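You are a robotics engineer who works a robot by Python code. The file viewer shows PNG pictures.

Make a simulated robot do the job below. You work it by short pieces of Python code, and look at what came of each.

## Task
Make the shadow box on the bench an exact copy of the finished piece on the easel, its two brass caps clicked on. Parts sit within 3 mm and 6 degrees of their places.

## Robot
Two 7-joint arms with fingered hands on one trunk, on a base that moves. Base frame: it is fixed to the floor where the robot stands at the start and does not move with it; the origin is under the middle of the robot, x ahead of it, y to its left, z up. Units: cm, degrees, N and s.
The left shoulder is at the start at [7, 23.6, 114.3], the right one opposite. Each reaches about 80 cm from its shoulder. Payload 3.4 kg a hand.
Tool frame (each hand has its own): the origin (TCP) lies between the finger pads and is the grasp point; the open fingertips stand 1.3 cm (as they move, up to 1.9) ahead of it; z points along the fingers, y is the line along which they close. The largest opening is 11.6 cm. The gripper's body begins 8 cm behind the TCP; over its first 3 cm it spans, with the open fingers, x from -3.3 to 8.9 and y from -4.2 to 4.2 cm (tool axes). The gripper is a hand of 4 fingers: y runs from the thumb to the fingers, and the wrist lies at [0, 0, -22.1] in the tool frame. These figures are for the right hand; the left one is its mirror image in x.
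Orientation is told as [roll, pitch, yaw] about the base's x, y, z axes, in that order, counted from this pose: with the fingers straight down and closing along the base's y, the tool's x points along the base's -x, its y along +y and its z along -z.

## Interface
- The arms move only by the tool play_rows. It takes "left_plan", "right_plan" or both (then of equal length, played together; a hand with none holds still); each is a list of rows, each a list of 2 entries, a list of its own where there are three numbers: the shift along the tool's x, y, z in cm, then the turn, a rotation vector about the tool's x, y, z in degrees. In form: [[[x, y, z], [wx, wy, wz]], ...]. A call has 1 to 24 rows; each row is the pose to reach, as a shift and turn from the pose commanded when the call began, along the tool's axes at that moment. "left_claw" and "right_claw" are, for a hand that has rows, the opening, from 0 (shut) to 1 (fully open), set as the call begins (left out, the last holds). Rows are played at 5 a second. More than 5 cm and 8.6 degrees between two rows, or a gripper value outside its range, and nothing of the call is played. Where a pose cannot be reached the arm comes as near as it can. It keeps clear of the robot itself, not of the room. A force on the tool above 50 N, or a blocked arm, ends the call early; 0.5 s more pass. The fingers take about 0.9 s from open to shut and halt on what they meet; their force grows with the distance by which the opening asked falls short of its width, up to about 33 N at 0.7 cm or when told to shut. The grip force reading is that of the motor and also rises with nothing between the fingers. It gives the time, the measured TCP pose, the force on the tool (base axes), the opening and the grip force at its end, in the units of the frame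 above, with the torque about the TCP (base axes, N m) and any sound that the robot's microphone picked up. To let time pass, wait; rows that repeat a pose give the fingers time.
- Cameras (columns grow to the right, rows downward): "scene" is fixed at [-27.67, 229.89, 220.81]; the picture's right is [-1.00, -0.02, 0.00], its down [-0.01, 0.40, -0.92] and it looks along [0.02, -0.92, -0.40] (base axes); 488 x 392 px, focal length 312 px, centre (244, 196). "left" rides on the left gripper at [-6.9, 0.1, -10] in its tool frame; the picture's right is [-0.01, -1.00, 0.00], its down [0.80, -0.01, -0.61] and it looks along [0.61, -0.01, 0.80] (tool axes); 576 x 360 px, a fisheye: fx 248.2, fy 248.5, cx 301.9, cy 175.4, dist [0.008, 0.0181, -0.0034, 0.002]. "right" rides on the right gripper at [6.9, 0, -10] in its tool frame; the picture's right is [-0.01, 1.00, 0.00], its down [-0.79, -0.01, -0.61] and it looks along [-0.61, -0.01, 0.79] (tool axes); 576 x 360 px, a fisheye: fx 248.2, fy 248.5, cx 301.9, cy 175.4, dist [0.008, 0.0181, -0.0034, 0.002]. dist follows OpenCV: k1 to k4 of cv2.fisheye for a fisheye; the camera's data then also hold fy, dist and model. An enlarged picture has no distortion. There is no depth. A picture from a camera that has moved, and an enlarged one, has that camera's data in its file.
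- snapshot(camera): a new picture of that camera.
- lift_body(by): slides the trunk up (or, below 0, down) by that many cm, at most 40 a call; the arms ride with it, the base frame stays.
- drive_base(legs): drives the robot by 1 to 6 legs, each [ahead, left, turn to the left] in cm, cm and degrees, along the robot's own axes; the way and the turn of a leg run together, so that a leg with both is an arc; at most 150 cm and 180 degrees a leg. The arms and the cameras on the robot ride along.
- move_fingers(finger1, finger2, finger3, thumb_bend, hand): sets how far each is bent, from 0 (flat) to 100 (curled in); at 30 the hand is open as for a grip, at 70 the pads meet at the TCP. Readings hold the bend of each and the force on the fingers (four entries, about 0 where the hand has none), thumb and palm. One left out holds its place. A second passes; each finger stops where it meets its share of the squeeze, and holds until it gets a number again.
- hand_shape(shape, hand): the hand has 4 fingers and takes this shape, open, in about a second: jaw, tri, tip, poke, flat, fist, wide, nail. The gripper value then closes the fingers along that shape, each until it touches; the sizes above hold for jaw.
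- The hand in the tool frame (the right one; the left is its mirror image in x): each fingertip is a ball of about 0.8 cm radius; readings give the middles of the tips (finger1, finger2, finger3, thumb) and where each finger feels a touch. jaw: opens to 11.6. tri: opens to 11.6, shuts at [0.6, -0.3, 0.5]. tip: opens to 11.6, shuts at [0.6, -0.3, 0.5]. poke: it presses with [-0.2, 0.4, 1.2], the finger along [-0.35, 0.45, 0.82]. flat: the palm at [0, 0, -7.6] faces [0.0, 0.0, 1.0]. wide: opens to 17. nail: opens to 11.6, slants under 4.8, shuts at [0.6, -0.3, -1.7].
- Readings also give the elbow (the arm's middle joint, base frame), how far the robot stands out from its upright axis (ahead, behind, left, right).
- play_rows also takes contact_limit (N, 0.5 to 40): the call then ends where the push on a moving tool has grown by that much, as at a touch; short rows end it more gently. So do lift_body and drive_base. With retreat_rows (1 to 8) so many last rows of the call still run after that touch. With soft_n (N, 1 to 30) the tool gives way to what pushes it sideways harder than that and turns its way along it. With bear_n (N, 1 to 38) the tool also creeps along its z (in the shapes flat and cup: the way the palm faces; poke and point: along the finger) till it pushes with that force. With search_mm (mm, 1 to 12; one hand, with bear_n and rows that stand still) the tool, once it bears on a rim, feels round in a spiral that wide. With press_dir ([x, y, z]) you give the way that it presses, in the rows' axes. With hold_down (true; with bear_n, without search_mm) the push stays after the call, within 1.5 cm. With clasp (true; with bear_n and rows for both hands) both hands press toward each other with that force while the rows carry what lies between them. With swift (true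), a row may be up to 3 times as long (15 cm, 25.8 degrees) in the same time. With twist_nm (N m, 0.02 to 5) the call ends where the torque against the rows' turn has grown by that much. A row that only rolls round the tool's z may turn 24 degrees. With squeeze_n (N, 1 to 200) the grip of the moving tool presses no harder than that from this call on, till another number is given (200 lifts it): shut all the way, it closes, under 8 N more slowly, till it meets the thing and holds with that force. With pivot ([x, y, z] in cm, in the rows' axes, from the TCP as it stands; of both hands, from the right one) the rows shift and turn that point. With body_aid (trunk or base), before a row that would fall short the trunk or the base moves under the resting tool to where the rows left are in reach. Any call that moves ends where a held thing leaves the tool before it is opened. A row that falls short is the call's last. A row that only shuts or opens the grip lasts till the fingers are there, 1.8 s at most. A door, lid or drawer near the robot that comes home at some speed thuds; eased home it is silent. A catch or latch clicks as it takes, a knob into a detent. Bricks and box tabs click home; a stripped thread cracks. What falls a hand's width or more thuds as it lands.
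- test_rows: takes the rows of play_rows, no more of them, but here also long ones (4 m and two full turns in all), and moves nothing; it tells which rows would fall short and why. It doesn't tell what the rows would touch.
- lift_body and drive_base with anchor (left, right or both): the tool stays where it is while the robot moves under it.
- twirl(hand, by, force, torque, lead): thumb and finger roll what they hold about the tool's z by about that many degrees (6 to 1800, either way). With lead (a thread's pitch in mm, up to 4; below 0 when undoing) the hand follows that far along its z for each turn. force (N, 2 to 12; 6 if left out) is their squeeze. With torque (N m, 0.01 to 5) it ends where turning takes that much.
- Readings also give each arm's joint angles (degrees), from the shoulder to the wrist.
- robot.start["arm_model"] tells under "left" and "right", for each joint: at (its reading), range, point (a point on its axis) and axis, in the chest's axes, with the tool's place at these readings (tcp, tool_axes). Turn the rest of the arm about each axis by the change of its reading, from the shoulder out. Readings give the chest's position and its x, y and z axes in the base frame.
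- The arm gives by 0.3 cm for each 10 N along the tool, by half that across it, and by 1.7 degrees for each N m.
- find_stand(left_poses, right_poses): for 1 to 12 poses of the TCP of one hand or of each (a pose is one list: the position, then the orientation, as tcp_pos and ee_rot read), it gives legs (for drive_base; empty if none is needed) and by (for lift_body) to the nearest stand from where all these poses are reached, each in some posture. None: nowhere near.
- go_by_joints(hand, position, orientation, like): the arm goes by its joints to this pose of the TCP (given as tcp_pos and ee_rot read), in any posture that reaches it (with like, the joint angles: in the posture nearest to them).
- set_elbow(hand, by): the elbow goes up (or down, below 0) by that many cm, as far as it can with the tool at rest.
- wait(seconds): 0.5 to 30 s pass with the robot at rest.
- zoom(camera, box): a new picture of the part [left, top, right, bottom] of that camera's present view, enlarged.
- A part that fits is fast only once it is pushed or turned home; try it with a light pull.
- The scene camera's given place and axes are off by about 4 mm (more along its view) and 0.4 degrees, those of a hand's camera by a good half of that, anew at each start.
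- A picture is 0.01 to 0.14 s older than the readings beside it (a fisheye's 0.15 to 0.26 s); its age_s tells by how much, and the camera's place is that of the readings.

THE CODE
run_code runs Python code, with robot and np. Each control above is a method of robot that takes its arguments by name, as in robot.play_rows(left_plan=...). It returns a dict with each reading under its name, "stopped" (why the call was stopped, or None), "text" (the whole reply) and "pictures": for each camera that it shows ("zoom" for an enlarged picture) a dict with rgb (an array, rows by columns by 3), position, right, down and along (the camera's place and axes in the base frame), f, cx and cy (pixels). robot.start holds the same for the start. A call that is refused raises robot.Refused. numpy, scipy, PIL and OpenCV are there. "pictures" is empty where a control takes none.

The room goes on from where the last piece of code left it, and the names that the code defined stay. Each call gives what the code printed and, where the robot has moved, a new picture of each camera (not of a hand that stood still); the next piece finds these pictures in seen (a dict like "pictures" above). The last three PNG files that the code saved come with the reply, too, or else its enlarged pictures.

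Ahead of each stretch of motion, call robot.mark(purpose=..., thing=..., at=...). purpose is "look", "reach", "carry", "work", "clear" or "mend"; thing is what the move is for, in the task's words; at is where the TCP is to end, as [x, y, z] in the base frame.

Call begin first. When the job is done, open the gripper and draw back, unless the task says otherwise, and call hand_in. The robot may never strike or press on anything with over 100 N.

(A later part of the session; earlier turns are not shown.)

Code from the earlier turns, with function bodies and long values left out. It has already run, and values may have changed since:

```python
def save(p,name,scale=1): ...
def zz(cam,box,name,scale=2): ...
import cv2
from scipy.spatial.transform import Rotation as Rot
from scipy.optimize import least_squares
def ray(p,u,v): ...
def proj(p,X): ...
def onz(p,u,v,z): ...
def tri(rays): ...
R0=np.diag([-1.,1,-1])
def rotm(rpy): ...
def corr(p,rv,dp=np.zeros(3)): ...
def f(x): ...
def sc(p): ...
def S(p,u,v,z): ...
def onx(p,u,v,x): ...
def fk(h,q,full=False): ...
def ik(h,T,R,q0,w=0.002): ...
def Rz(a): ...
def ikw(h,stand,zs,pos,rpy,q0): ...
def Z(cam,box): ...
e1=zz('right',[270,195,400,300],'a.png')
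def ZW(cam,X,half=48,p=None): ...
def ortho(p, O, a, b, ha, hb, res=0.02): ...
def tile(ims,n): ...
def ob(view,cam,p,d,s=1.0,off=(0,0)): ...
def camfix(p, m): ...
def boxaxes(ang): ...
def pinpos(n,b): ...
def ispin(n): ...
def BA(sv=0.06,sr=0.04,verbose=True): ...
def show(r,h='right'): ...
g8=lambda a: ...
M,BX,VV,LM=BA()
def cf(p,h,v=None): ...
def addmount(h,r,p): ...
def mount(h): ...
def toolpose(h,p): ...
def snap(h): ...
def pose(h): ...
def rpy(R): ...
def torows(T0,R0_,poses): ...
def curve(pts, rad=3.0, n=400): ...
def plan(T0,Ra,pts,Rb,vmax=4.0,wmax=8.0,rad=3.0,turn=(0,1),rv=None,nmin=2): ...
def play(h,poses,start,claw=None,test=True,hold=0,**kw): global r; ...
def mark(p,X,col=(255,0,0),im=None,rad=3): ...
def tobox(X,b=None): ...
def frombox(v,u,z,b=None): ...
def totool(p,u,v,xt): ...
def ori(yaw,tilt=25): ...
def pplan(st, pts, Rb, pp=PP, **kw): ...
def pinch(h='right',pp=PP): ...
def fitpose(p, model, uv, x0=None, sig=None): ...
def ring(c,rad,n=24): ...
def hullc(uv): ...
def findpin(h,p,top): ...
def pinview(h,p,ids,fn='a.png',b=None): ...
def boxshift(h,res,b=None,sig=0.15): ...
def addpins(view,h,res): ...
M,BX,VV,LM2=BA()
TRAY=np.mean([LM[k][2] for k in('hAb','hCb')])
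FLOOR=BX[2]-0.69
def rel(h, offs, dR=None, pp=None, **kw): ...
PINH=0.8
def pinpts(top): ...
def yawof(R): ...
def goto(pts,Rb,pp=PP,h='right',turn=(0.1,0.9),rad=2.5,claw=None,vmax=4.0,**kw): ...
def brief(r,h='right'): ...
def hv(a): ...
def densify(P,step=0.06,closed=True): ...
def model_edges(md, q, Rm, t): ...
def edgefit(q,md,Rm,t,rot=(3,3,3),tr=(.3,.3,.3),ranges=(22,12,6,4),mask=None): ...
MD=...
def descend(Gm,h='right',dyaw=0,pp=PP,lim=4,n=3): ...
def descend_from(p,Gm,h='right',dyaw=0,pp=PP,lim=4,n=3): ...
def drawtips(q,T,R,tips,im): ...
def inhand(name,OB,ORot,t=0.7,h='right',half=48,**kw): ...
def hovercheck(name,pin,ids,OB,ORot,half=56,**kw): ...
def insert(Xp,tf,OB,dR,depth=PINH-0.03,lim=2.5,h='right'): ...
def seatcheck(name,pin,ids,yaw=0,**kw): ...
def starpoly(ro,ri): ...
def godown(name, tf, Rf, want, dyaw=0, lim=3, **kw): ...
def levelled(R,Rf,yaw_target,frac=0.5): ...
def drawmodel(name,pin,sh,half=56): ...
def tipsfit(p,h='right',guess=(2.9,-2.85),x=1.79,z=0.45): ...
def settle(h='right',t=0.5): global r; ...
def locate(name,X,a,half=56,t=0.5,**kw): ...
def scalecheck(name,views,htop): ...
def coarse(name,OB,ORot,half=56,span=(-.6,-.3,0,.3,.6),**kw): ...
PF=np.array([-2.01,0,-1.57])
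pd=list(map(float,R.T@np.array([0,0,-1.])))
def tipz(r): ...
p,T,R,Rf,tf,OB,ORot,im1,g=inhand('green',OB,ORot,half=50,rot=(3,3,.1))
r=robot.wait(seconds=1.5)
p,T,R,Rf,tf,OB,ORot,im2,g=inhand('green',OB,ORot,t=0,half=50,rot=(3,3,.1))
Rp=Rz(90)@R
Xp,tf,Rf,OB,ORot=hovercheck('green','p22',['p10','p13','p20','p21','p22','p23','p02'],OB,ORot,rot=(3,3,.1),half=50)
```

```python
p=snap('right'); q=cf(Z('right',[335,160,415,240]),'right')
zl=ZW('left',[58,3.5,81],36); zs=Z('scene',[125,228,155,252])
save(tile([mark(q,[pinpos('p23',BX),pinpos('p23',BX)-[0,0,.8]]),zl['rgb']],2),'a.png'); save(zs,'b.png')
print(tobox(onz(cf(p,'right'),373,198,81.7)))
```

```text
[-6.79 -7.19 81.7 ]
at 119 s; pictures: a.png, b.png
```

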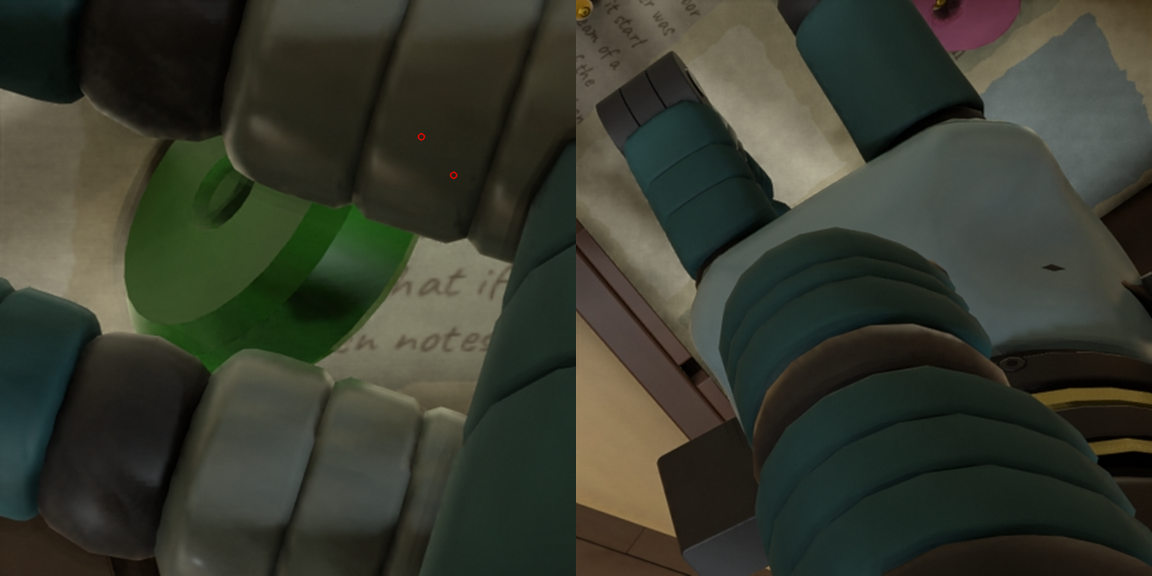

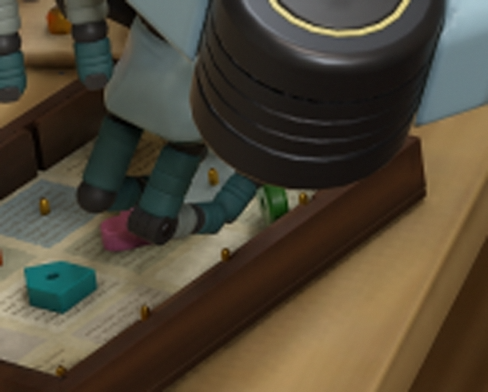

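```python
sh=Xp-pinpos('p22',BX)
pts_face=np.array([(168,141),(143,172),(130,215),(124,265),(131,298),(152,318),(185,323),(222,309),(258,279),(290,237),(308,207)],float)
pts_hole=np.array([(200,190),(198,215),(210,232),(232,226),(250,203),(213,165)],float)
pts_back=np.array([(413,240),(398,280),(368,322),(330,357)],float)
def wheel(x):
    n=hv(x[2]); c=np.array([x[0],x[1],FLOOR+sh[2]-0.11+1.5]); return c,n
def f(x):
    c,n=wheel(x); e=[]
    for P_,off,rr in ((pts_face,0.5,1.3),(pts_hole,0.5,0.41),(pts_back,-0.3,1.5)):
        for u,v in P_:
            o,d=ray(q,u,v); X=o+d*np.dot(c+n*off-o,n)/np.dot(d,n); e.append((np.linalg.norm(X-c-n*off)-rr)*abs(np.dot(d,n))**.5)
    return np.array(e)
c0=frombox(-6.5,-6.5,0)
for a0 in (0,30,60,90):
    s=least_squares(f,[c0[0],c0[1],a0]); print(s.x,np.sqrt(np.mean(s.fun**2)),tobox(wheel(s.x)[0]-sh),'axis in box',s.x[2]-BX[3])
c,n=wheel(s.x); t_=np.cross(n,[0,0,1])
circ=lambda off,rr:[c+n*off+rr*(t_*np.cos(w)+np.array([0,0,1])*np.sin(w)) for w in np.linspace(0,6.28,40)]
zs=Z('scene',[136,234,148,246]); 
save(tile([mark(q,circ(.5,1.3)+circ(-.3,1.5)+circ(.5,.41),rad=1),mark(sc(zs),circ(.5,1.3)+circ(-.3,1.5),rad=1)],2),'a.png')
```

```text
[58.53  5.63 30.61] 0.044333233501653746 [-5.81 -6.99 82.21] axis in box 53.39015311377669
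[58.53  5.63 30.61] 0.04433323350143017 [-5.81 -6.99 82.21] axis in box 53.39013800127412
[58.53  5.63 30.61] 0.04433323350140474 [-5.81 -6.99 82.21] axis in box 53.39012205270909
[63.94  6.19 90.79] 2.024238811619932 [-1.04 -4.38 82.21] axis in box 113.57420819373627
at 119 s; pictures: a.png
```

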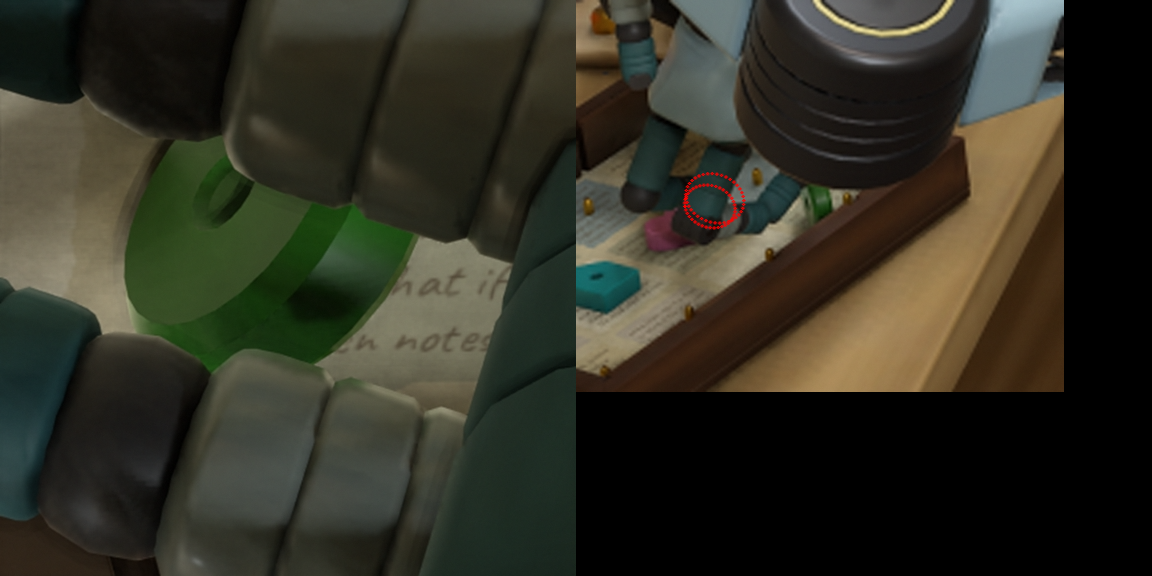

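```python
c,n=wheel([58.53,5.63,30.61]); fl=c[2]-1.5
PFc=np.array([-2.0,0,-1.85])
Rg=ori(210.6,-25); S0=c-n*1.8; S0[2]=fl+2.6
robot.mark(purpose='mend',thing='green button trinket',at=[float(x) for x in S0+n*1.4-Rg@PFc])
P=pinch('right',PFc); print(P,S0)
goto([np.r_[P[:2],fl+5.0],np.r_[S0[:2],fl+5.0],S0+[0,0,0.5]],Rg,pp=PFc,turn=(0.2,0.8),rad=1.0,vmax=2.5); tipz(r)
p=settle(); T,R=toolpose('right',p); print(T+R@PFc-S0)
q=cf(ZW('right',c,60,p),'right'); t_=np.cross(n,[0,0,1]); save(mark(q,circ(.5,1.3)+circ(-.3,1.5)+circ(.5,.41),rad=1),'a.png')
```

```text
[59.83  9.4  84.1 ] [56.98  4.71 83.55]
   far tips [-1.89  0.62 -1.77] [-1.95 -0.73 -1.94] ff [0.1, 0.0, 0.0, 0.0, 0.1] F [0.1, 0.5, 0.2]
[0.2  0.05 0.38]
at 122 s; pictures: scene, right, a.png
```

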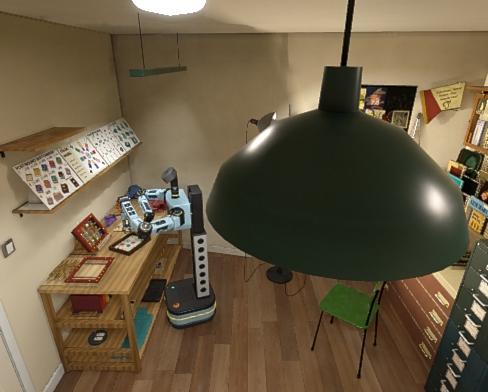

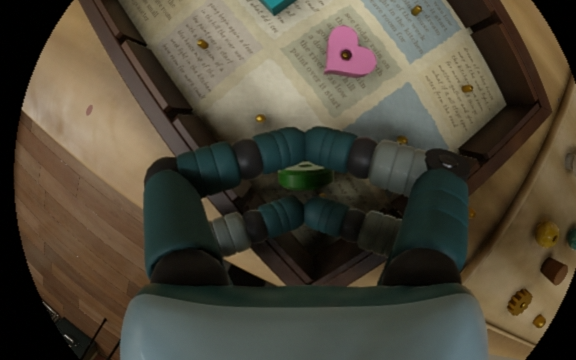

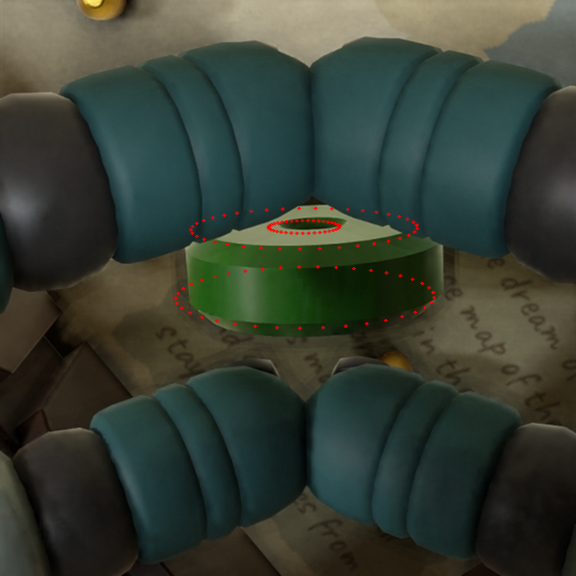

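```python
dz=np.array([0,0,-0.55])
rel('right',[dz*0.8+n*0.05,dz+n*0.35,dz+n*0.65,dz+n*0.95,dz+n*1.2],contact_limit=4); tipz(r); print(r['stopped'])
p=settle(); q=cf(ZW('right',c+2*n-[0,0,1],70,p),'right'); zl=ZW('left',c+2*n,36); save(tile([q['rgb'],zl['rgb']],2),'a.png')
```

```text
far tips [-1.92  0.76 -1.76] [-1.95 -0.73 -1.94] ff [0.0, 0.0, 0.8, 0.0, 0.0] F [-0.1, 0.3, -0.1]
stopped in row 3 (right hand): the force on the tool changed by as much as was asked; the commanded pose now lies on the row's line, as far along as the tool got
at 124 s; pictures: scene, a.png
```

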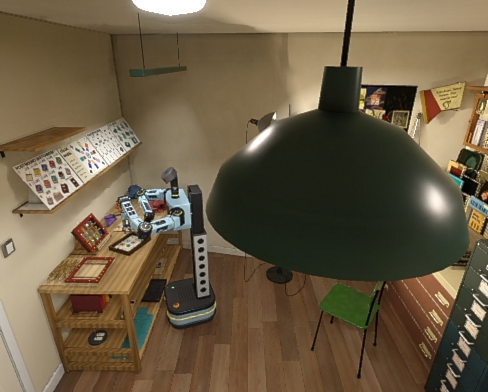

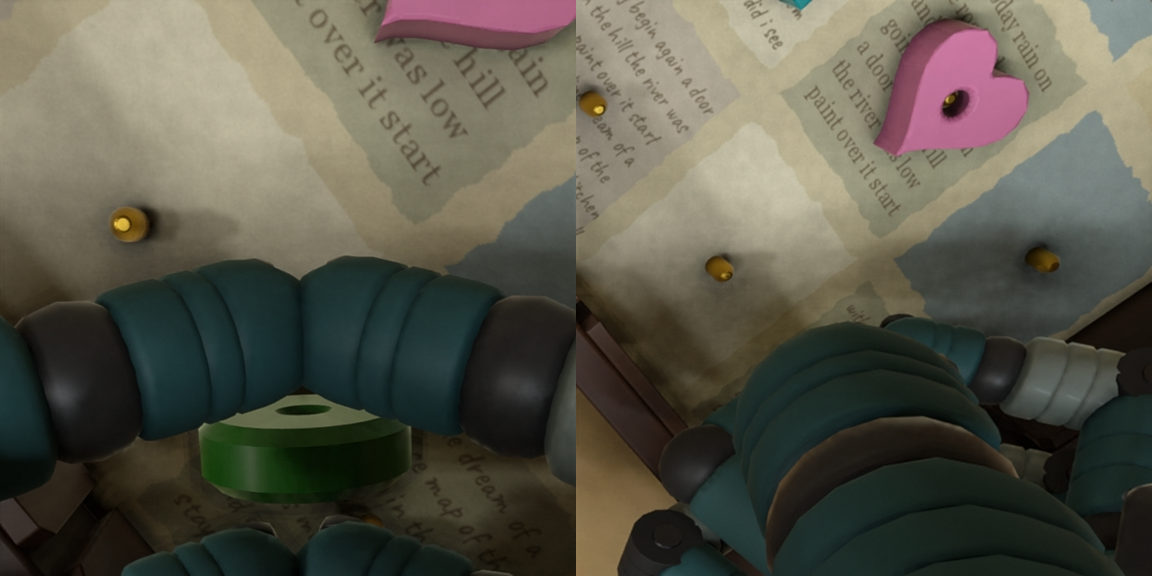

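```python
T,R=pose('right'); print(T+R@PFc-S0)
dz=np.array([0,0,0.22])
rel('right',[dz+n*0.2,dz+n*0.5,dz+n*0.8,dz+n*1.1],contact_limit=4); tipz(r); print(r['stopped'])
p=settle(); q=cf(ZW('right',c+2*n-[0,0,1],70,p),'right'); zl=ZW('left',c+2*n,36); save(tile([q['rgb'],zl['rgb']],2),'a.png')
```

```text
[0.09 0.1  0.34]
   far tips [-1.92  0.76 -1.76] [-1.95 -0.73 -1.94] ff [0.0, 0.0, 0.0, 0.0, 0.0] F [-0.1, -0.3, 1.0]
None
at 126 s; pictures: scene, right, a.png
```

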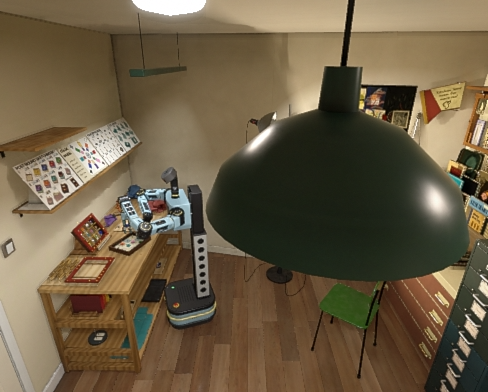

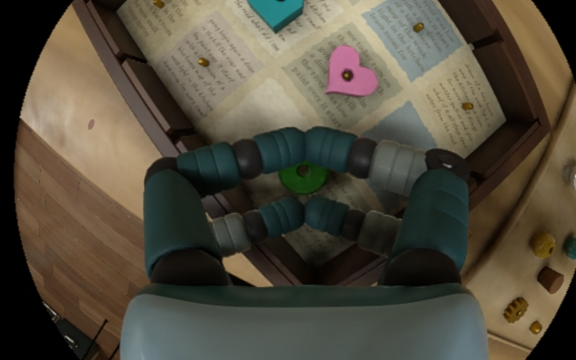

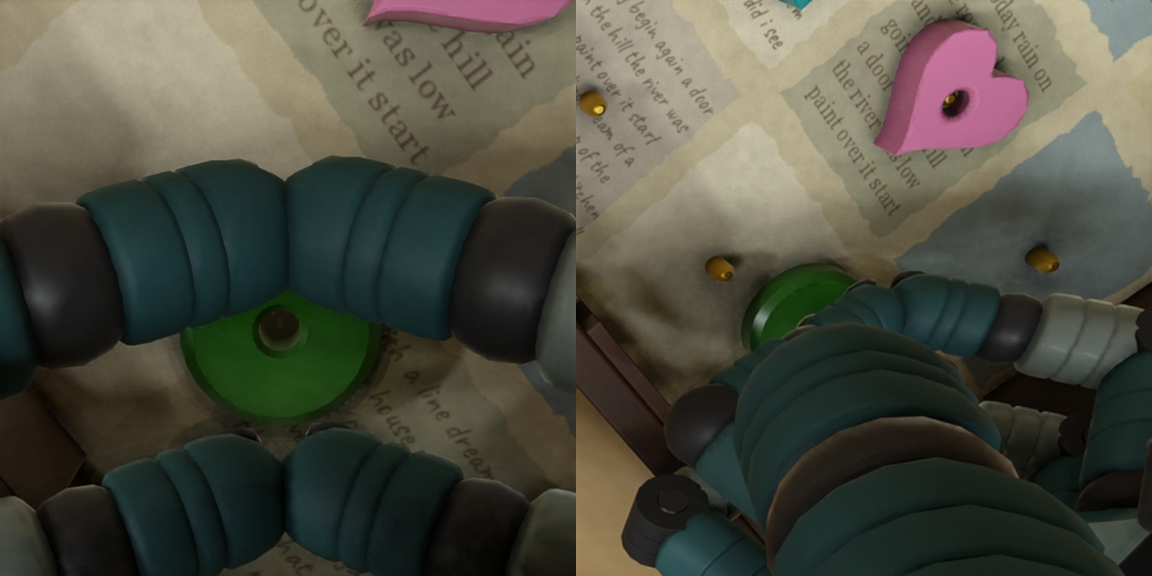

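```python
Gb=c+2*n; Gb[2]=fl
PF=np.array([-2.0,0,0.45]); Rg=ori(BX[3]+180,-22)
robot.mark(purpose='mend',thing='green button trinket',at=[float(x) for x in Gb+[0,0,1]-Rg@PF])
P=pinch('right',PF)
goto([P+[0,0,2.0],Gb+[0,0,5.2]],Rg,pp=PF,turn=(0.15,1.0),rad=1.5,vmax=2.0); tipz(r)
r=robot.hand_shape(shape='jaw',hand='right'); r=robot.wait(seconds=0.5)
T,R=pose('right')
play('right',[(T,R),(T,R),(T-[0,0,0.3],R),(T-[0,0,1.0],R),(T-[0,0,2.0],R),(T-[0,0,2.7],R)],(T,R),claw=3.8/11.6); tipz(r)
p,T,R,Rf,tf,OB,ORot,im1,g=locate('green',Gb,0,rot=(.3,.3,.1),half=60); tipz(r); print(tf,g,tobox(tf),'pinch - button',(T+R@PF-tf))
save(drawtips(cf(ZW('right',Gb+[0,0,.5],60,p),'right'),T,R,[[-2.0,2.7,.45],[-2.0,-2.7,.45]],im1),'a.png')
```

```text
far tips [-1.92  0.76 -1.76] [-1.95 -0.73 -1.94] ff [0.0, 0.0, 0.0, 0.0, 0.1] F [-0.2, -0.7, -0.3]
   far tips [-1.93  2.69  0.46] [-1.84 -2.61  0.56] ff [0.0, 0.1, 0.0, 0.0, 0.0] F [0.2, 0.8, 1.0]
   far tips [-1.93  2.69  0.46] [-1.84 -2.61  0.56] ff [0.1, 0.0, 0.0, 0.0, 0.1] F [0.5, 0.6, 0.6]
[59.64  6.41 80.85] 0.8391304347826087 [-5.19 -5.87 80.85] pinch - button [0.62 0.07 2.7 ]
at 133 s; pictures: scene, right, a.png
```

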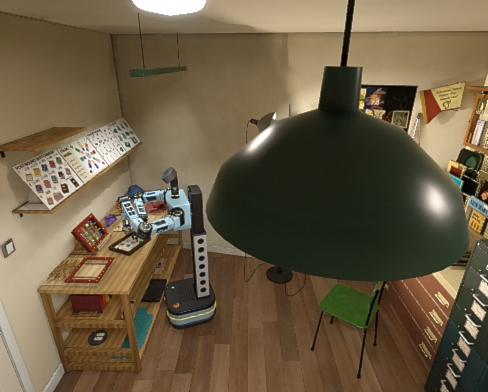

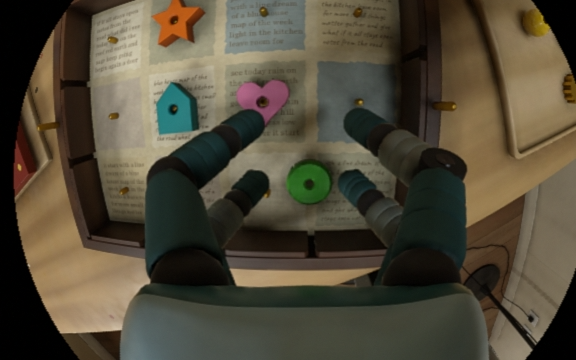

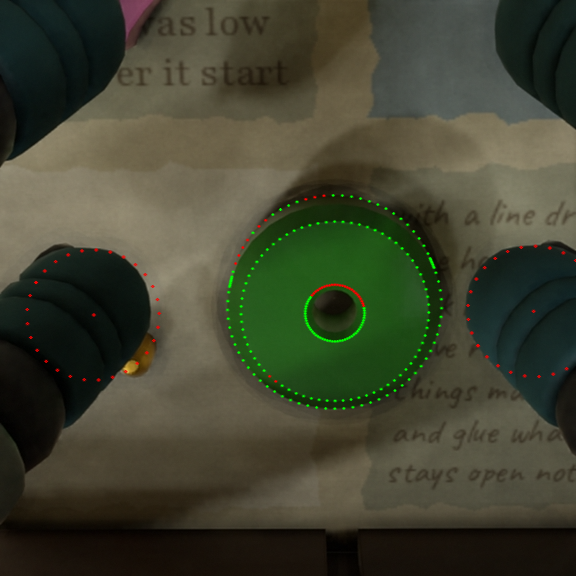

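```python
res=pinview('right',p,['p00','p02','p03','p10','p20'],'a.png'); res=[x for x in res if 0.85<x[3]<1.15]; sh,e=boxshift('right',res); print(len(res),sh,e)
Xp=pinpos('p22',BX)+sh; fl=Xp[2]-PINH
o_=cf(p,'right')['position']; top=tf+[0,0,1]; top=o_+(top-o_)*(fl+1-o_[2])/(top[2]-o_[2]); Gb=top-[0,0,1]; print(Gb,tobox(Gb-sh))
up,lf=boxaxes(BX[3]); PF=np.array([-2.0,-0.05,0.45])
d=Gb+up*0.2+[0,0,1.0]-(T+R@PF); print(d)
rel('right',[[d[0]*.8,d[1]*.8,d[2]*.25],[d[0],d[1],d[2]*.55],[d[0],d[1],d[2]*.8],d],claw=3.45/11.6,contact_limit=3); tipz(r); print(r['stopped'])
p,T,R,Rf,tf,OB,ORot,im1,g=locate('green',Gb,0,rot=(.3,.3,.1),tr=(.3,.3,.1),half=60); tipz(r); d=T+R@PF-tf; print(g,'pinch - button (v,u,z)',d@up,d@lf,d[2])
save(im1,'a.png')
```

```text
4 [ 0.02 -0.01  0.21] [-0.01 -0.   -0.01  0.    0.    0.    0.01  0.  ]
[59.66  6.41 80.93] [-5.19 -5.86 80.71]
[-0.43 -0.2  -1.63]
   far tips [-1.93  2.47  0.38] [-1.95 -2.44  0.59] ff [0.1, 0.1, 0.0, 0.0, 0.0] F [-0.6, 0.3, 0.2]
None
   far tips [-1.93  2.47  0.38] [-1.95 -2.44  0.59] ff [0.1, 0.1, 0.1, 0.1, 0.1] F [0.0, -0.7, 0.0]
0.8826086956521739 pinch - button (v,u,z) 0.2647853356546349 -0.0832951611916495 1.076374270192133
at 135 s; pictures: scene, right, a.png
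```

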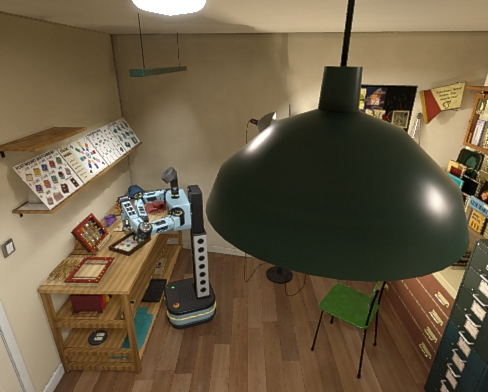

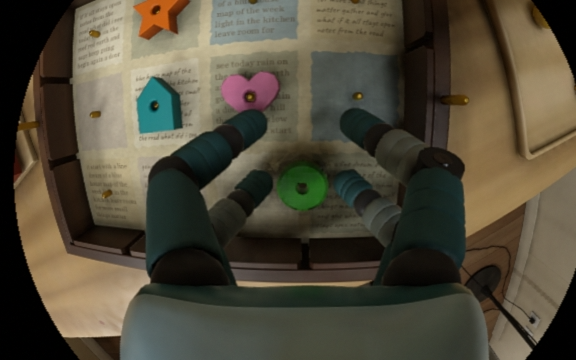

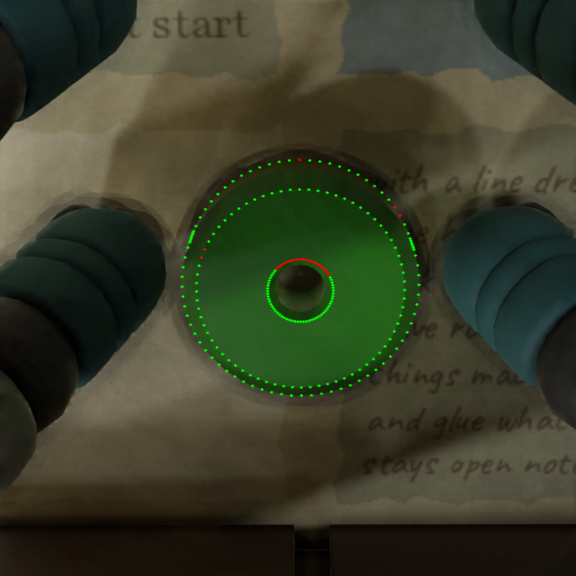

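```python
pd=list(map(float,R.T@np.array([0,0,-1.]))); s_=list(map(float,R.T@(-0.12*up+0.05*lf+[0,0,-0.1])))
r=robot.play_rows(right_plan=[[s_,[0,0,0]]]*4,bear_n=4,press_dir=pd); tipz(r)
r=robot.play_rows(right_plan=[[[0,0,0],[0,0,0]]]*4,right_claw=2.0/11.6,squeeze_n=3,bear_n=4,press_dir=pd); tipz(r); print(r['t'],r['right_width'],r['right_fingertips'])
p,T,R,Rf,tf,OB,ORot,im1,g=locate('green',tf,0,rot=(2,2,.1),tr=(.3,.3,.1),half=60); tipz(r); d=T+R@PF-tf; print(g,'pinch - button (v,u,z)',d@up,d@lf,d[2],rpy(Rf@R0))
save(im1,'a.png')
```

```text
far tips [-1.93  2.47  0.38] [-1.95 -2.44  0.59] ff [0.0, 1.5, 3.6, 0.0, 0.0] F [1.6, -1.6, 4.9]
   far tips [-1.85  2.1   0.41] [-1.92 -2.06  0.36] ff [0.1, 4.2, 4.4, 0.0, 0.1] F [1.1, 0.7, 4.5]
137.7 2.28 [[1.89, 1.33, 0.32], [-1.85, 2.1, 0.41], [-1.92, -2.06, 0.36], [1.83, -1.61, 0.45]]
   far tips [-1.95  1.99  0.35] [-1.92 -2.06  0.36] ff [0.0, 4.5, 4.6, 0.0, 0.0] F [0.7, -0.3, 4.9]
0.8391304347826087 pinch - button (v,u,z) 0.1964256654576624 -0.030288242343481448 1.014417092917796 [ 0.09  0.37 -0.  ]
at 139 s; pictures: scene, right, a.png
```

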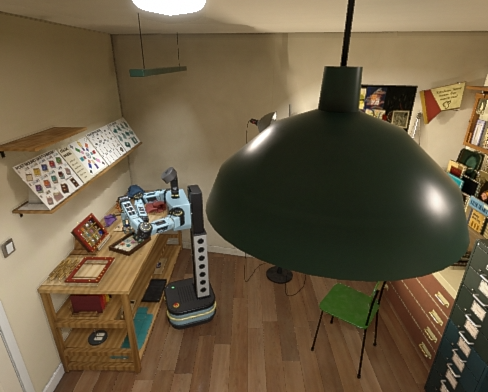

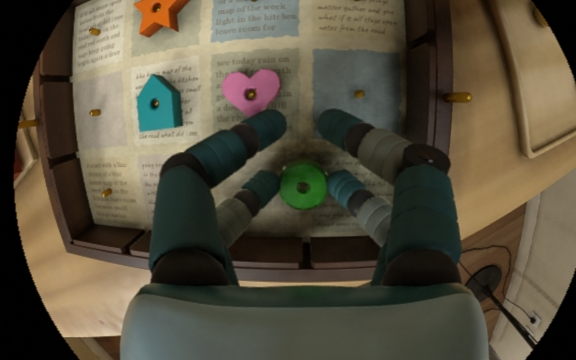

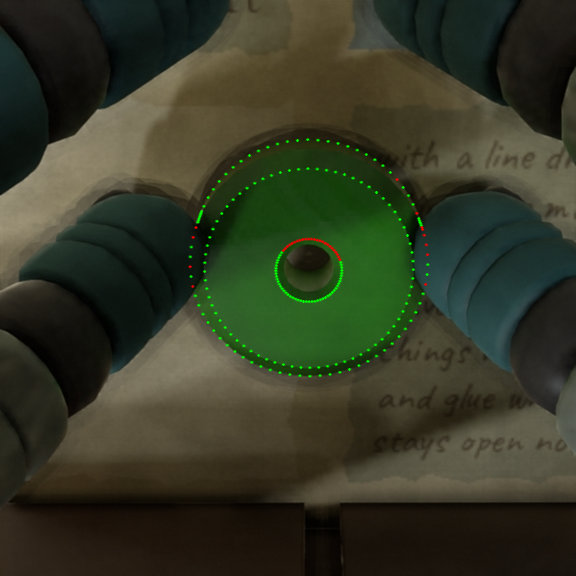

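```python
robot.mark(purpose='carry',thing='green button trinket',at=[float(x) for x in Xp-[0,0,PINH]-R@OB])
d=Xp-tf; st=(T,R)
ps=plan(T,R,[T+[0,0,1.45],T+[d[0],d[1],1.45]],R,vmax=0.7,rad=0.5)
play('right',ps,st); tipz(r); print(r['stopped'])
Xp,tf,Rf,OB,ORot=hovercheck('green','p22',['p00','p02','p03','p10','p13','p20'],OB,ORot,rot=(3,3,.1),half=50)
```

```text
far tips [-1.92  2.12  0.39] [-1.92 -2.06  0.36] ff [0.1, 2.1, 2.2, 0.1, 0.1] F [-0.2, 0.2, -0.2]
None
in hand moved [-0.22  0.01  0.26] [4.59 0.74 1.85] fit 0.49
[('p00', 0.96), ('p03', 1.03), ('p10', 0.94), ('p13', 0.86), ('p20', 1.04)]
box shift [ 0.   -0.07  0.18] res [-0.    0.   -0.01 -0.   -0.    0.    0.   -0.    0.01  0.  ]
hole - pin top [-0.03  0.07  0.04] turn [ 3.88 -3.1  22.79]
at 142 s; pictures: scene, right, a.png
```

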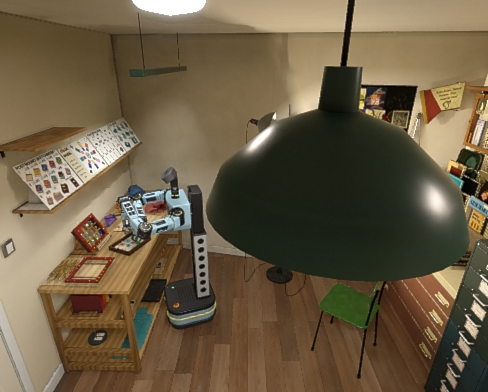

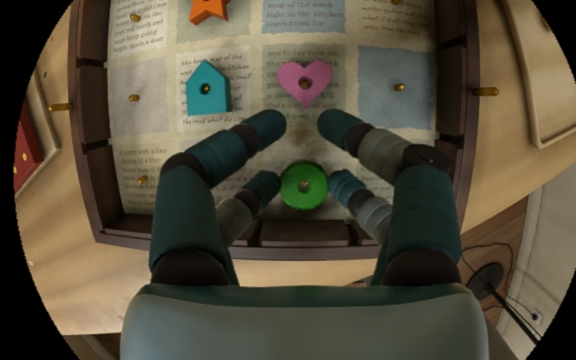

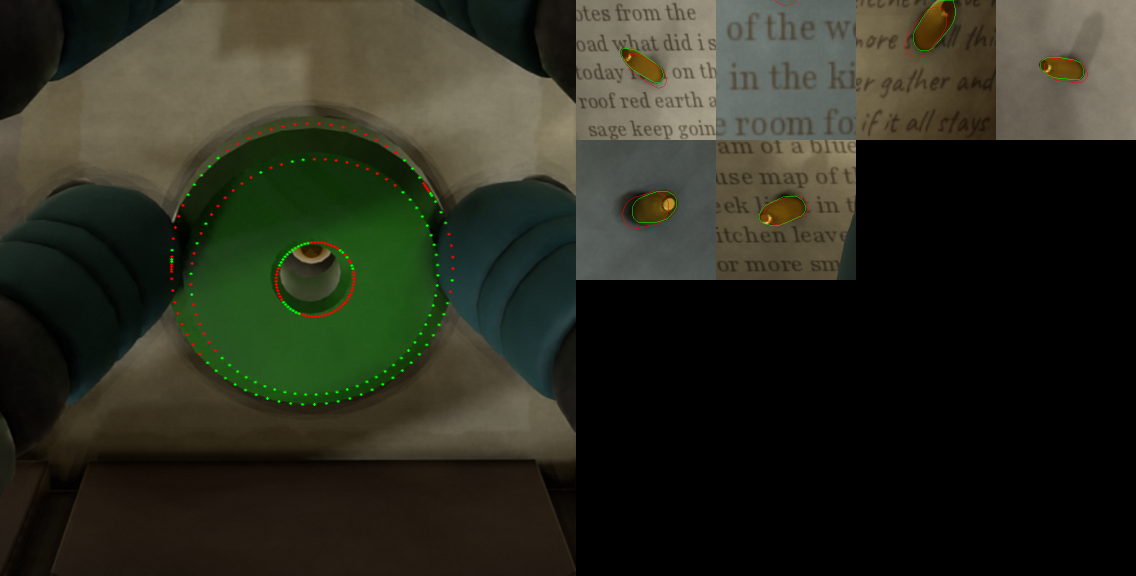

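```python
p=snap('right'); T,R=toolpose('right',p); q=cf(ZW('right',tf+[0,0,.5],50,p),'right')
best=None
for dz in (0,0.2,0.4):
  for ty in (-4,0,4):
    R0_=Rot.from_rotvec(lf*ty,degrees=True).as_matrix(); top=onz(q,309*1.0,280*1.0,tf[2]+1+dz)
    out=edgefit(q,MD['green'],R0_,top-R0_@[0,0,1],rot=(4,4,.1),ranges=(8,5,3))
    if best is None or out[3]>best[3]: best=out
Rf,tf,im,g=best; print(tf-Xp,g,rpy(Rf@R0)); d=Xp-tf
rel('right',[[d[0],d[1],0],[d[0],d[1],d[2]-0.2],[d[0],d[1],d[2]-0.5],[d[0],d[1],d[2]-0.72]],contact_limit=3); tipz(r); print(r['stopped'])
p=settle(); q=cf(ZW('right',Xp,50,p),'right'); save(tile([im,q['rgb']],2),'a.png')
```

```text
[ 0.08 -0.    0.31] 0.9304347826086956 [ 0.87 -0.08  0.03]
   far tips [-1.92  2.12  0.39] [-1.92 -2.06  0.36] ff [0.0, 2.1, 2.2, 0.1, 0.0] F [-0.3, -0.6, -0.4]
None
at 143 s; pictures: scene, right, a.png
```

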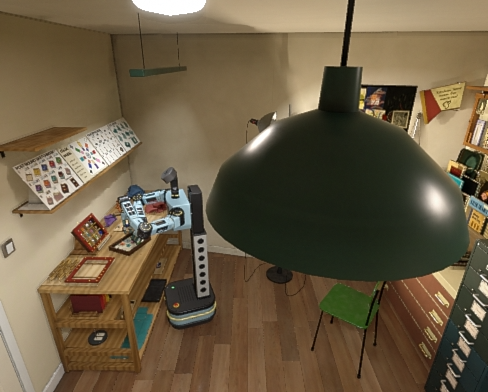

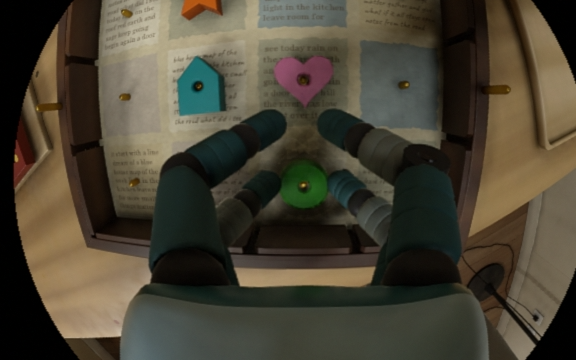

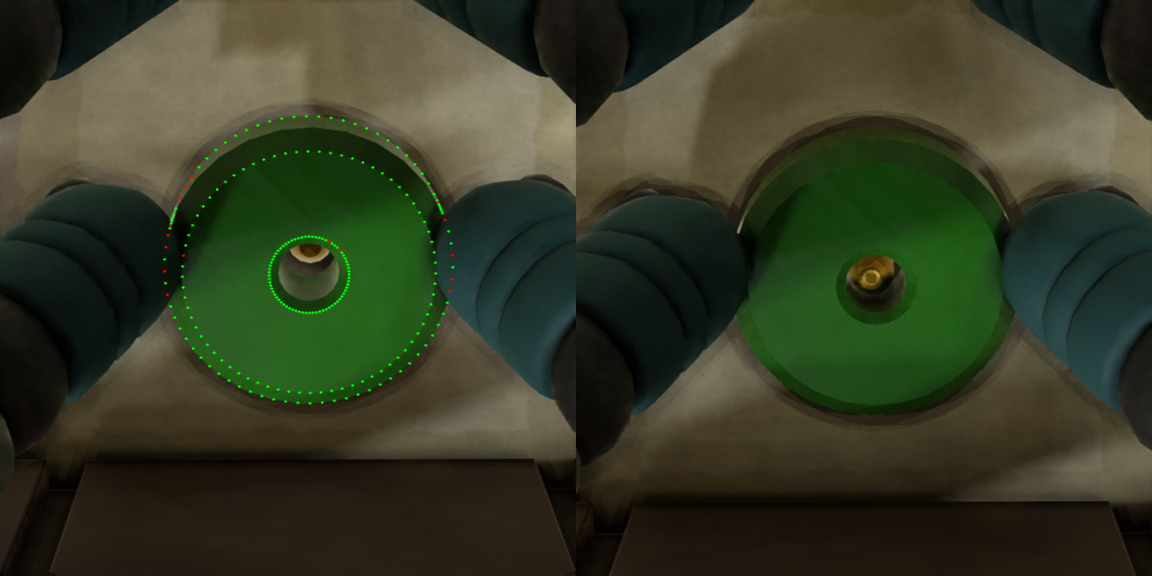

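```python
robot.mark(purpose='clear',thing='green button trinket',at=[float(x) for x in pose('right')[0]])
rel('right',[[0,0,0],[0,0,0]],claw=3.9/11.6,squeeze_n=10); tipz(r)
_=seatcheck('green','p22',['p00','p03','p10','p20'],rot=(1,1,.1),tr=(.2,.2,.2))
# the easel's plane from the frame's dots in the first view
qe=cf(e1,'right')
dots={(-10.35,-13.1):(185,306),(-10.35,-9.825):(312,340),(-10.35,-6.55):(442,373),(-10.35,-3.275):(568,406),(-10.35,0):(691,438),(-10.35,3.275):(810,468),(-10.35,6.55):(925,499),(-10.35,9.825):(1037,528),(-5.175,-13.1):(138,535)}
mdl=[[v,u,0] for v,u in dots]+[[-6,-3,-2.85],[-6,9,-1.75],[-6,-9,-1.25],[0,-3,-2.65]]; uv=np.array(list(dots.values())+[(502,594),(945,690),(298,537),(473,853)])/2
Re,te,e=fitpose(qe,mdl,uv,(Rot.from_euler('y',-45,degrees=True).as_matrix(),np.array([97,10,93.]))); print(te,Rot.from_matrix(Re).as_euler('xyz',degrees=True),e)
o1=ortho(qe,te+Re@[0,9,-2.85],-Re[:,1],-Re[:,0],2.4,2.4,4.8/576); cv2.line(o1,(288,0),(288,576),(255,0,0),1)
o2=ortho(qe,te+Re@[0,0,-2.65],-Re[:,1],-Re[:,0],7.2,7.2,14.4/576)
save(tile([o1,o2],2),'b.png')
```

```text
far tips [-1.94  2.84  0.52] [-1.95 -2.78  0.36] ff [0.0, 0.1, 0.1, 0.0, 0.0] F [0.6, 0.4, 0.7]
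in hand moved [-0.13  0.   -0.08] [-0.01 -0.49 -0.01] fit 0.9
[('p00', 0.95), ('p10', 0.94), ('p20', 1.04)]
box shift [-0.06  0.1   0.08] res [-0.01  0.    0.   -0.    0.02 -0.  ]
hole - pin top [-0.08 -0.05 -0.86] turn [ 0.17  0.46 -0.  ]
[96.58  9.77 92.8 ] [  1.83 -56.42  -2.16] 1.273206339084176
at 146 s; pictures: scene, right, a.png, b.png
```

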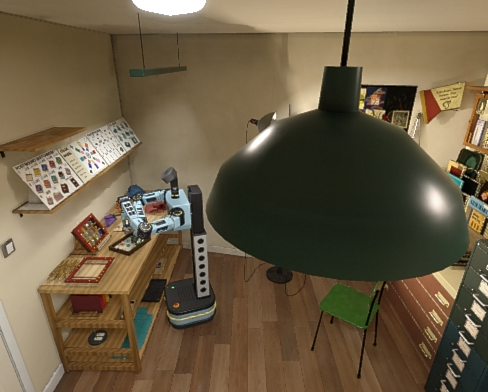

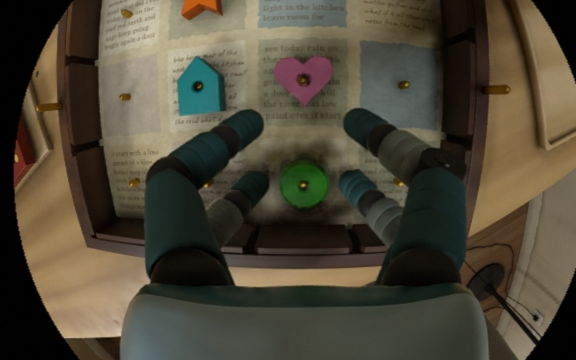

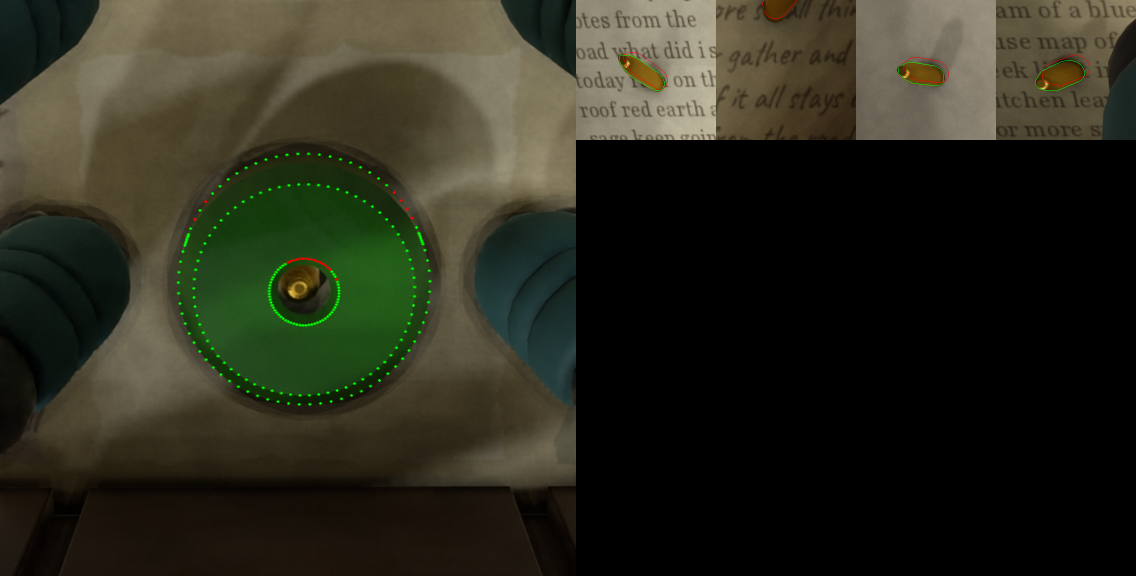

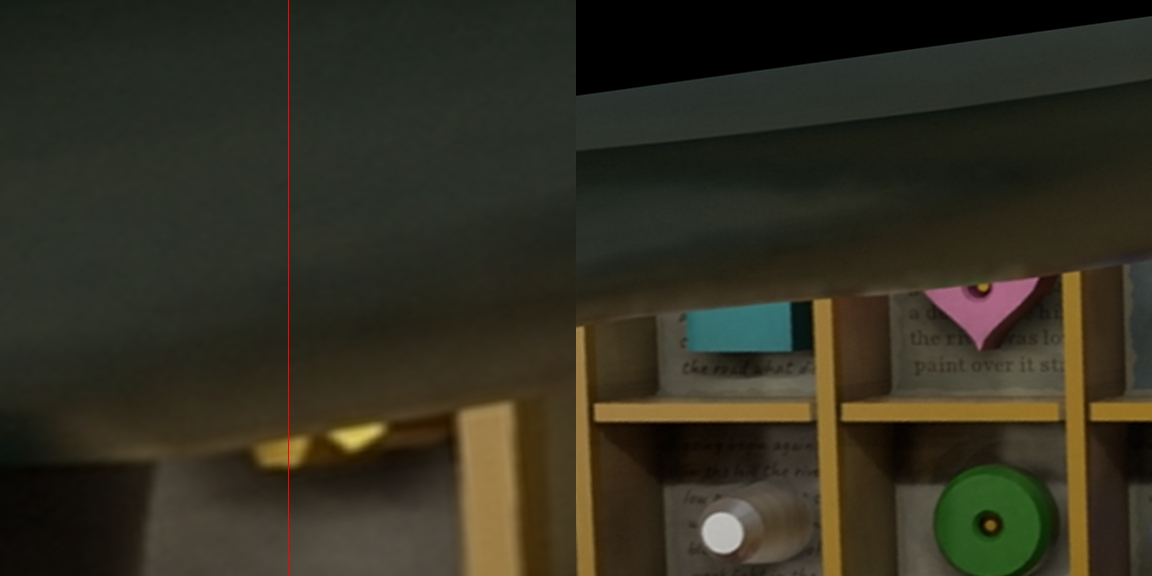

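```python
def gearpoly(ro=1.5,ri=1.29,a=6.0,b=11.0):
    P=[]
    for k in range(12):
        for rr,w in ((ri,-b),(ro,-a),(ro,a),(ri,b)): P.append(rr*hv(30*k+w)[:2])
    return np.array(P)
MD['gear']={'poly':gearpoly(),'h':1.0,'low':False}
def play2(pl,sl,pr_,sr,**kw):
    global r
    n=max(len(pl),len(pr_)); pl=list(pl)+[pl[-1]]*(n-len(pl)); pr_=list(pr_)+[pr_[-1]]*(n-len(pr_))
    for a,b in ([(0,n)] if n<=24 else [(0,n//2),(n//2,n)]):
        A=dict(left_plan=torows(*(sl if a==0 else pl[a-1]),pl[a:b]),right_plan=torows(*(sr if a==0 else pr_[a-1]),pr_[a:b]))
        t=robot.test_rows(**A)['text']
        if 'every row is in reach' not in t: print('TEST',t); raise RuntimeError('test')
        r=robot.play_rows(**A,**(kw if a==0 else {}))
        if r['stopped']: break
    return r
def plan_yaw(st,pts,yaw,tilt,pp,**kw):
    # turns the long or the short way, as the yaw figure says
    T0,Ra=st; Rb=ori(yaw,tilt); return pplan(st,pts,Rb,pp=pp,**kw)
G=np.r_[LM['gear'][:2],TRAY+1.0]; Rg=ori(13.5,-22)
robot.mark(purpose='reach',thing='brass gear trinket',at=[float(x) for x in G-Rg@PF])
st=pose('right'); P=st[0]+st[1]@PF
pr_=pplan(st,[np.r_[P[:2],87.5],np.r_[G[:2],87.3],G+[0,0,2.0]],Rg,pp=PF,turn=(0.1,0.9),rad=2.5,wmax=8.4)
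sl=pose('left'); pl=plan(*sl,[np.array([52,46,108.])],sl[1],vmax=2.5)
print(len(pr_),len(pl))
play2(pl,sl,pr_,st); tipz(r); print(r['stopped'],r['right_joint angles'])
p,T,R,Rf,tf,OB,ORot,im1,g=locate('gear',[*LM['gear'][:2],TRAY],-1.5,half=44,ranges=(20,10,6,4)); print(tf,g,rpy(Rf@R0),'pinch - gear',(T+R@PF-tf))
q=cf(ZW('right',tf+[0,0,1],36,p),'right'); save(tile([im1,ortho(q,tf+[0,0,1],[1,0,0],[0,-1,0],1.8,1.8,3.6/576)],2),'a.png')
```

```text
24 11
   far tips [-1.94  2.84  0.52] [-1.95 -2.78  0.36] ff [0.0, 0.1, 0.1, 0.0, 0.1] F [0.8, 0.3, 0.4]
None [86.1, 95.6, -105.4, 133.8, -87.7, 91.5, 134.7]
[ 57.92 -21.14  80.55] 1.0 [ 0.02  0.08 -2.28] pinch - gear [-0.17  0.    2.97]
at 152 s; pictures: scene, right, left, a.png
```

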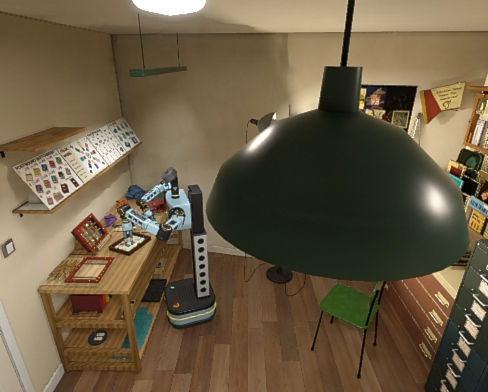

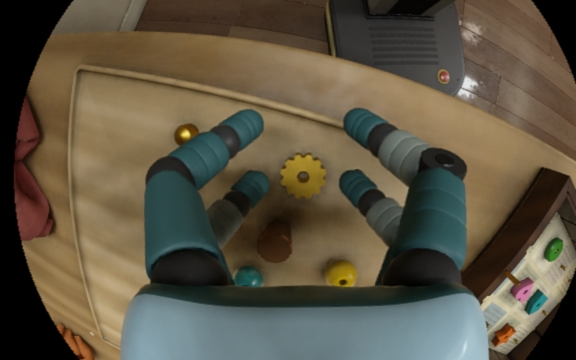

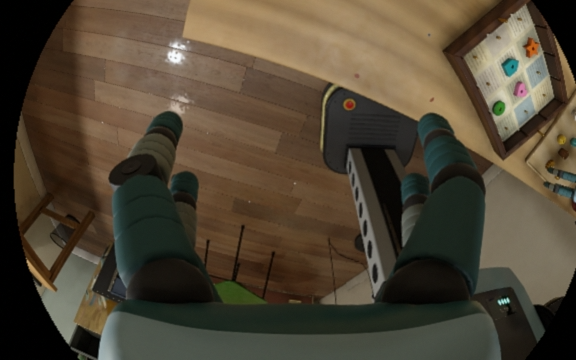

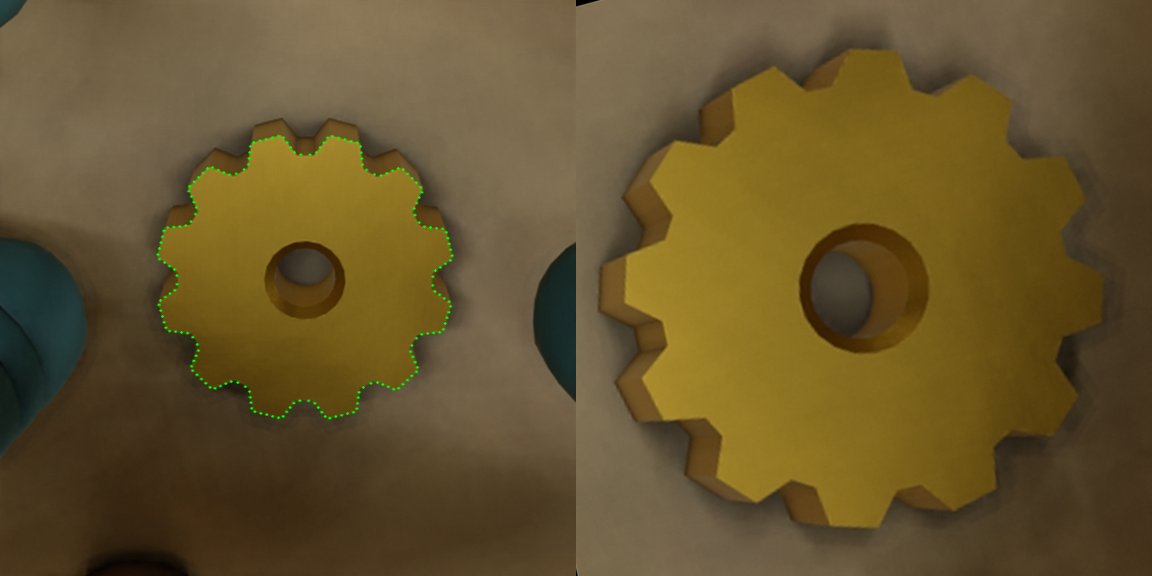

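```python
PF=np.array([-2.0,0.0,0.45])
d=tf+[0,0,0.95]-(T+R@PF); dy=rpy(Rf@R0)[2]+15-yawof(R)
rel('right',[[d[0]*.8,d[1]*.8,d[2]*.35],[d[0],d[1],d[2]*.7],[d[0],d[1],d[2]*.9],d],dR=[0,0,dy],pp=PF,claw=3.5/11.6); tipz(r); print(r['stopped'])
pd=list(map(float,R.T@np.array([0,0,-1.])))
r=robot.play_rows(right_plan=[[[0,0,0],[0,0,0]]]*4,right_claw=2.0/11.6,squeeze_n=4,bear_n=5,press_dir=pd); tipz(r); print(r['t'],r['right_width'])
p,T,R,Rf,tf,OB,ORot,im1,g=locate('gear',tf,rpy(Rf@R0)[2],half=50,rot=(2,2,3),ranges=(20,10,6,4)); tipz(r); print(tf,g,rpy(Rf@R0),'pinch - gear',(T+R@PF-tf))
save(im1,'a.png')
```

```text
far tips [-1.95  2.59  0.39] [-1.93 -2.47  0.48] ff [0.0, 0.0, 0.0, 0.1, 0.1] F [0.0, -0.1, -0.4]
None
   far tips [-1.83  2.09  0.39] [-1.99 -2.08  0.51] ff [0.0, 4.5, 6.2, 0.0, 0.0] F [-0.1, -1.1, 4.8]
154.5 2.38
   far tips [-1.83  2.09  0.39] [-1.99 -2.08  0.51] ff [0.1, 4.4, 6.1, 0.0, 0.1] F [-0.9, -1.4, 4.8]
[ 57.94 -21.24  80.68] 0.8666666666666667 [ 0.11  0.12 -2.42] pinch - gear [-0.14  0.01  0.95]
at 155 s; pictures: scene, right, a.png
```

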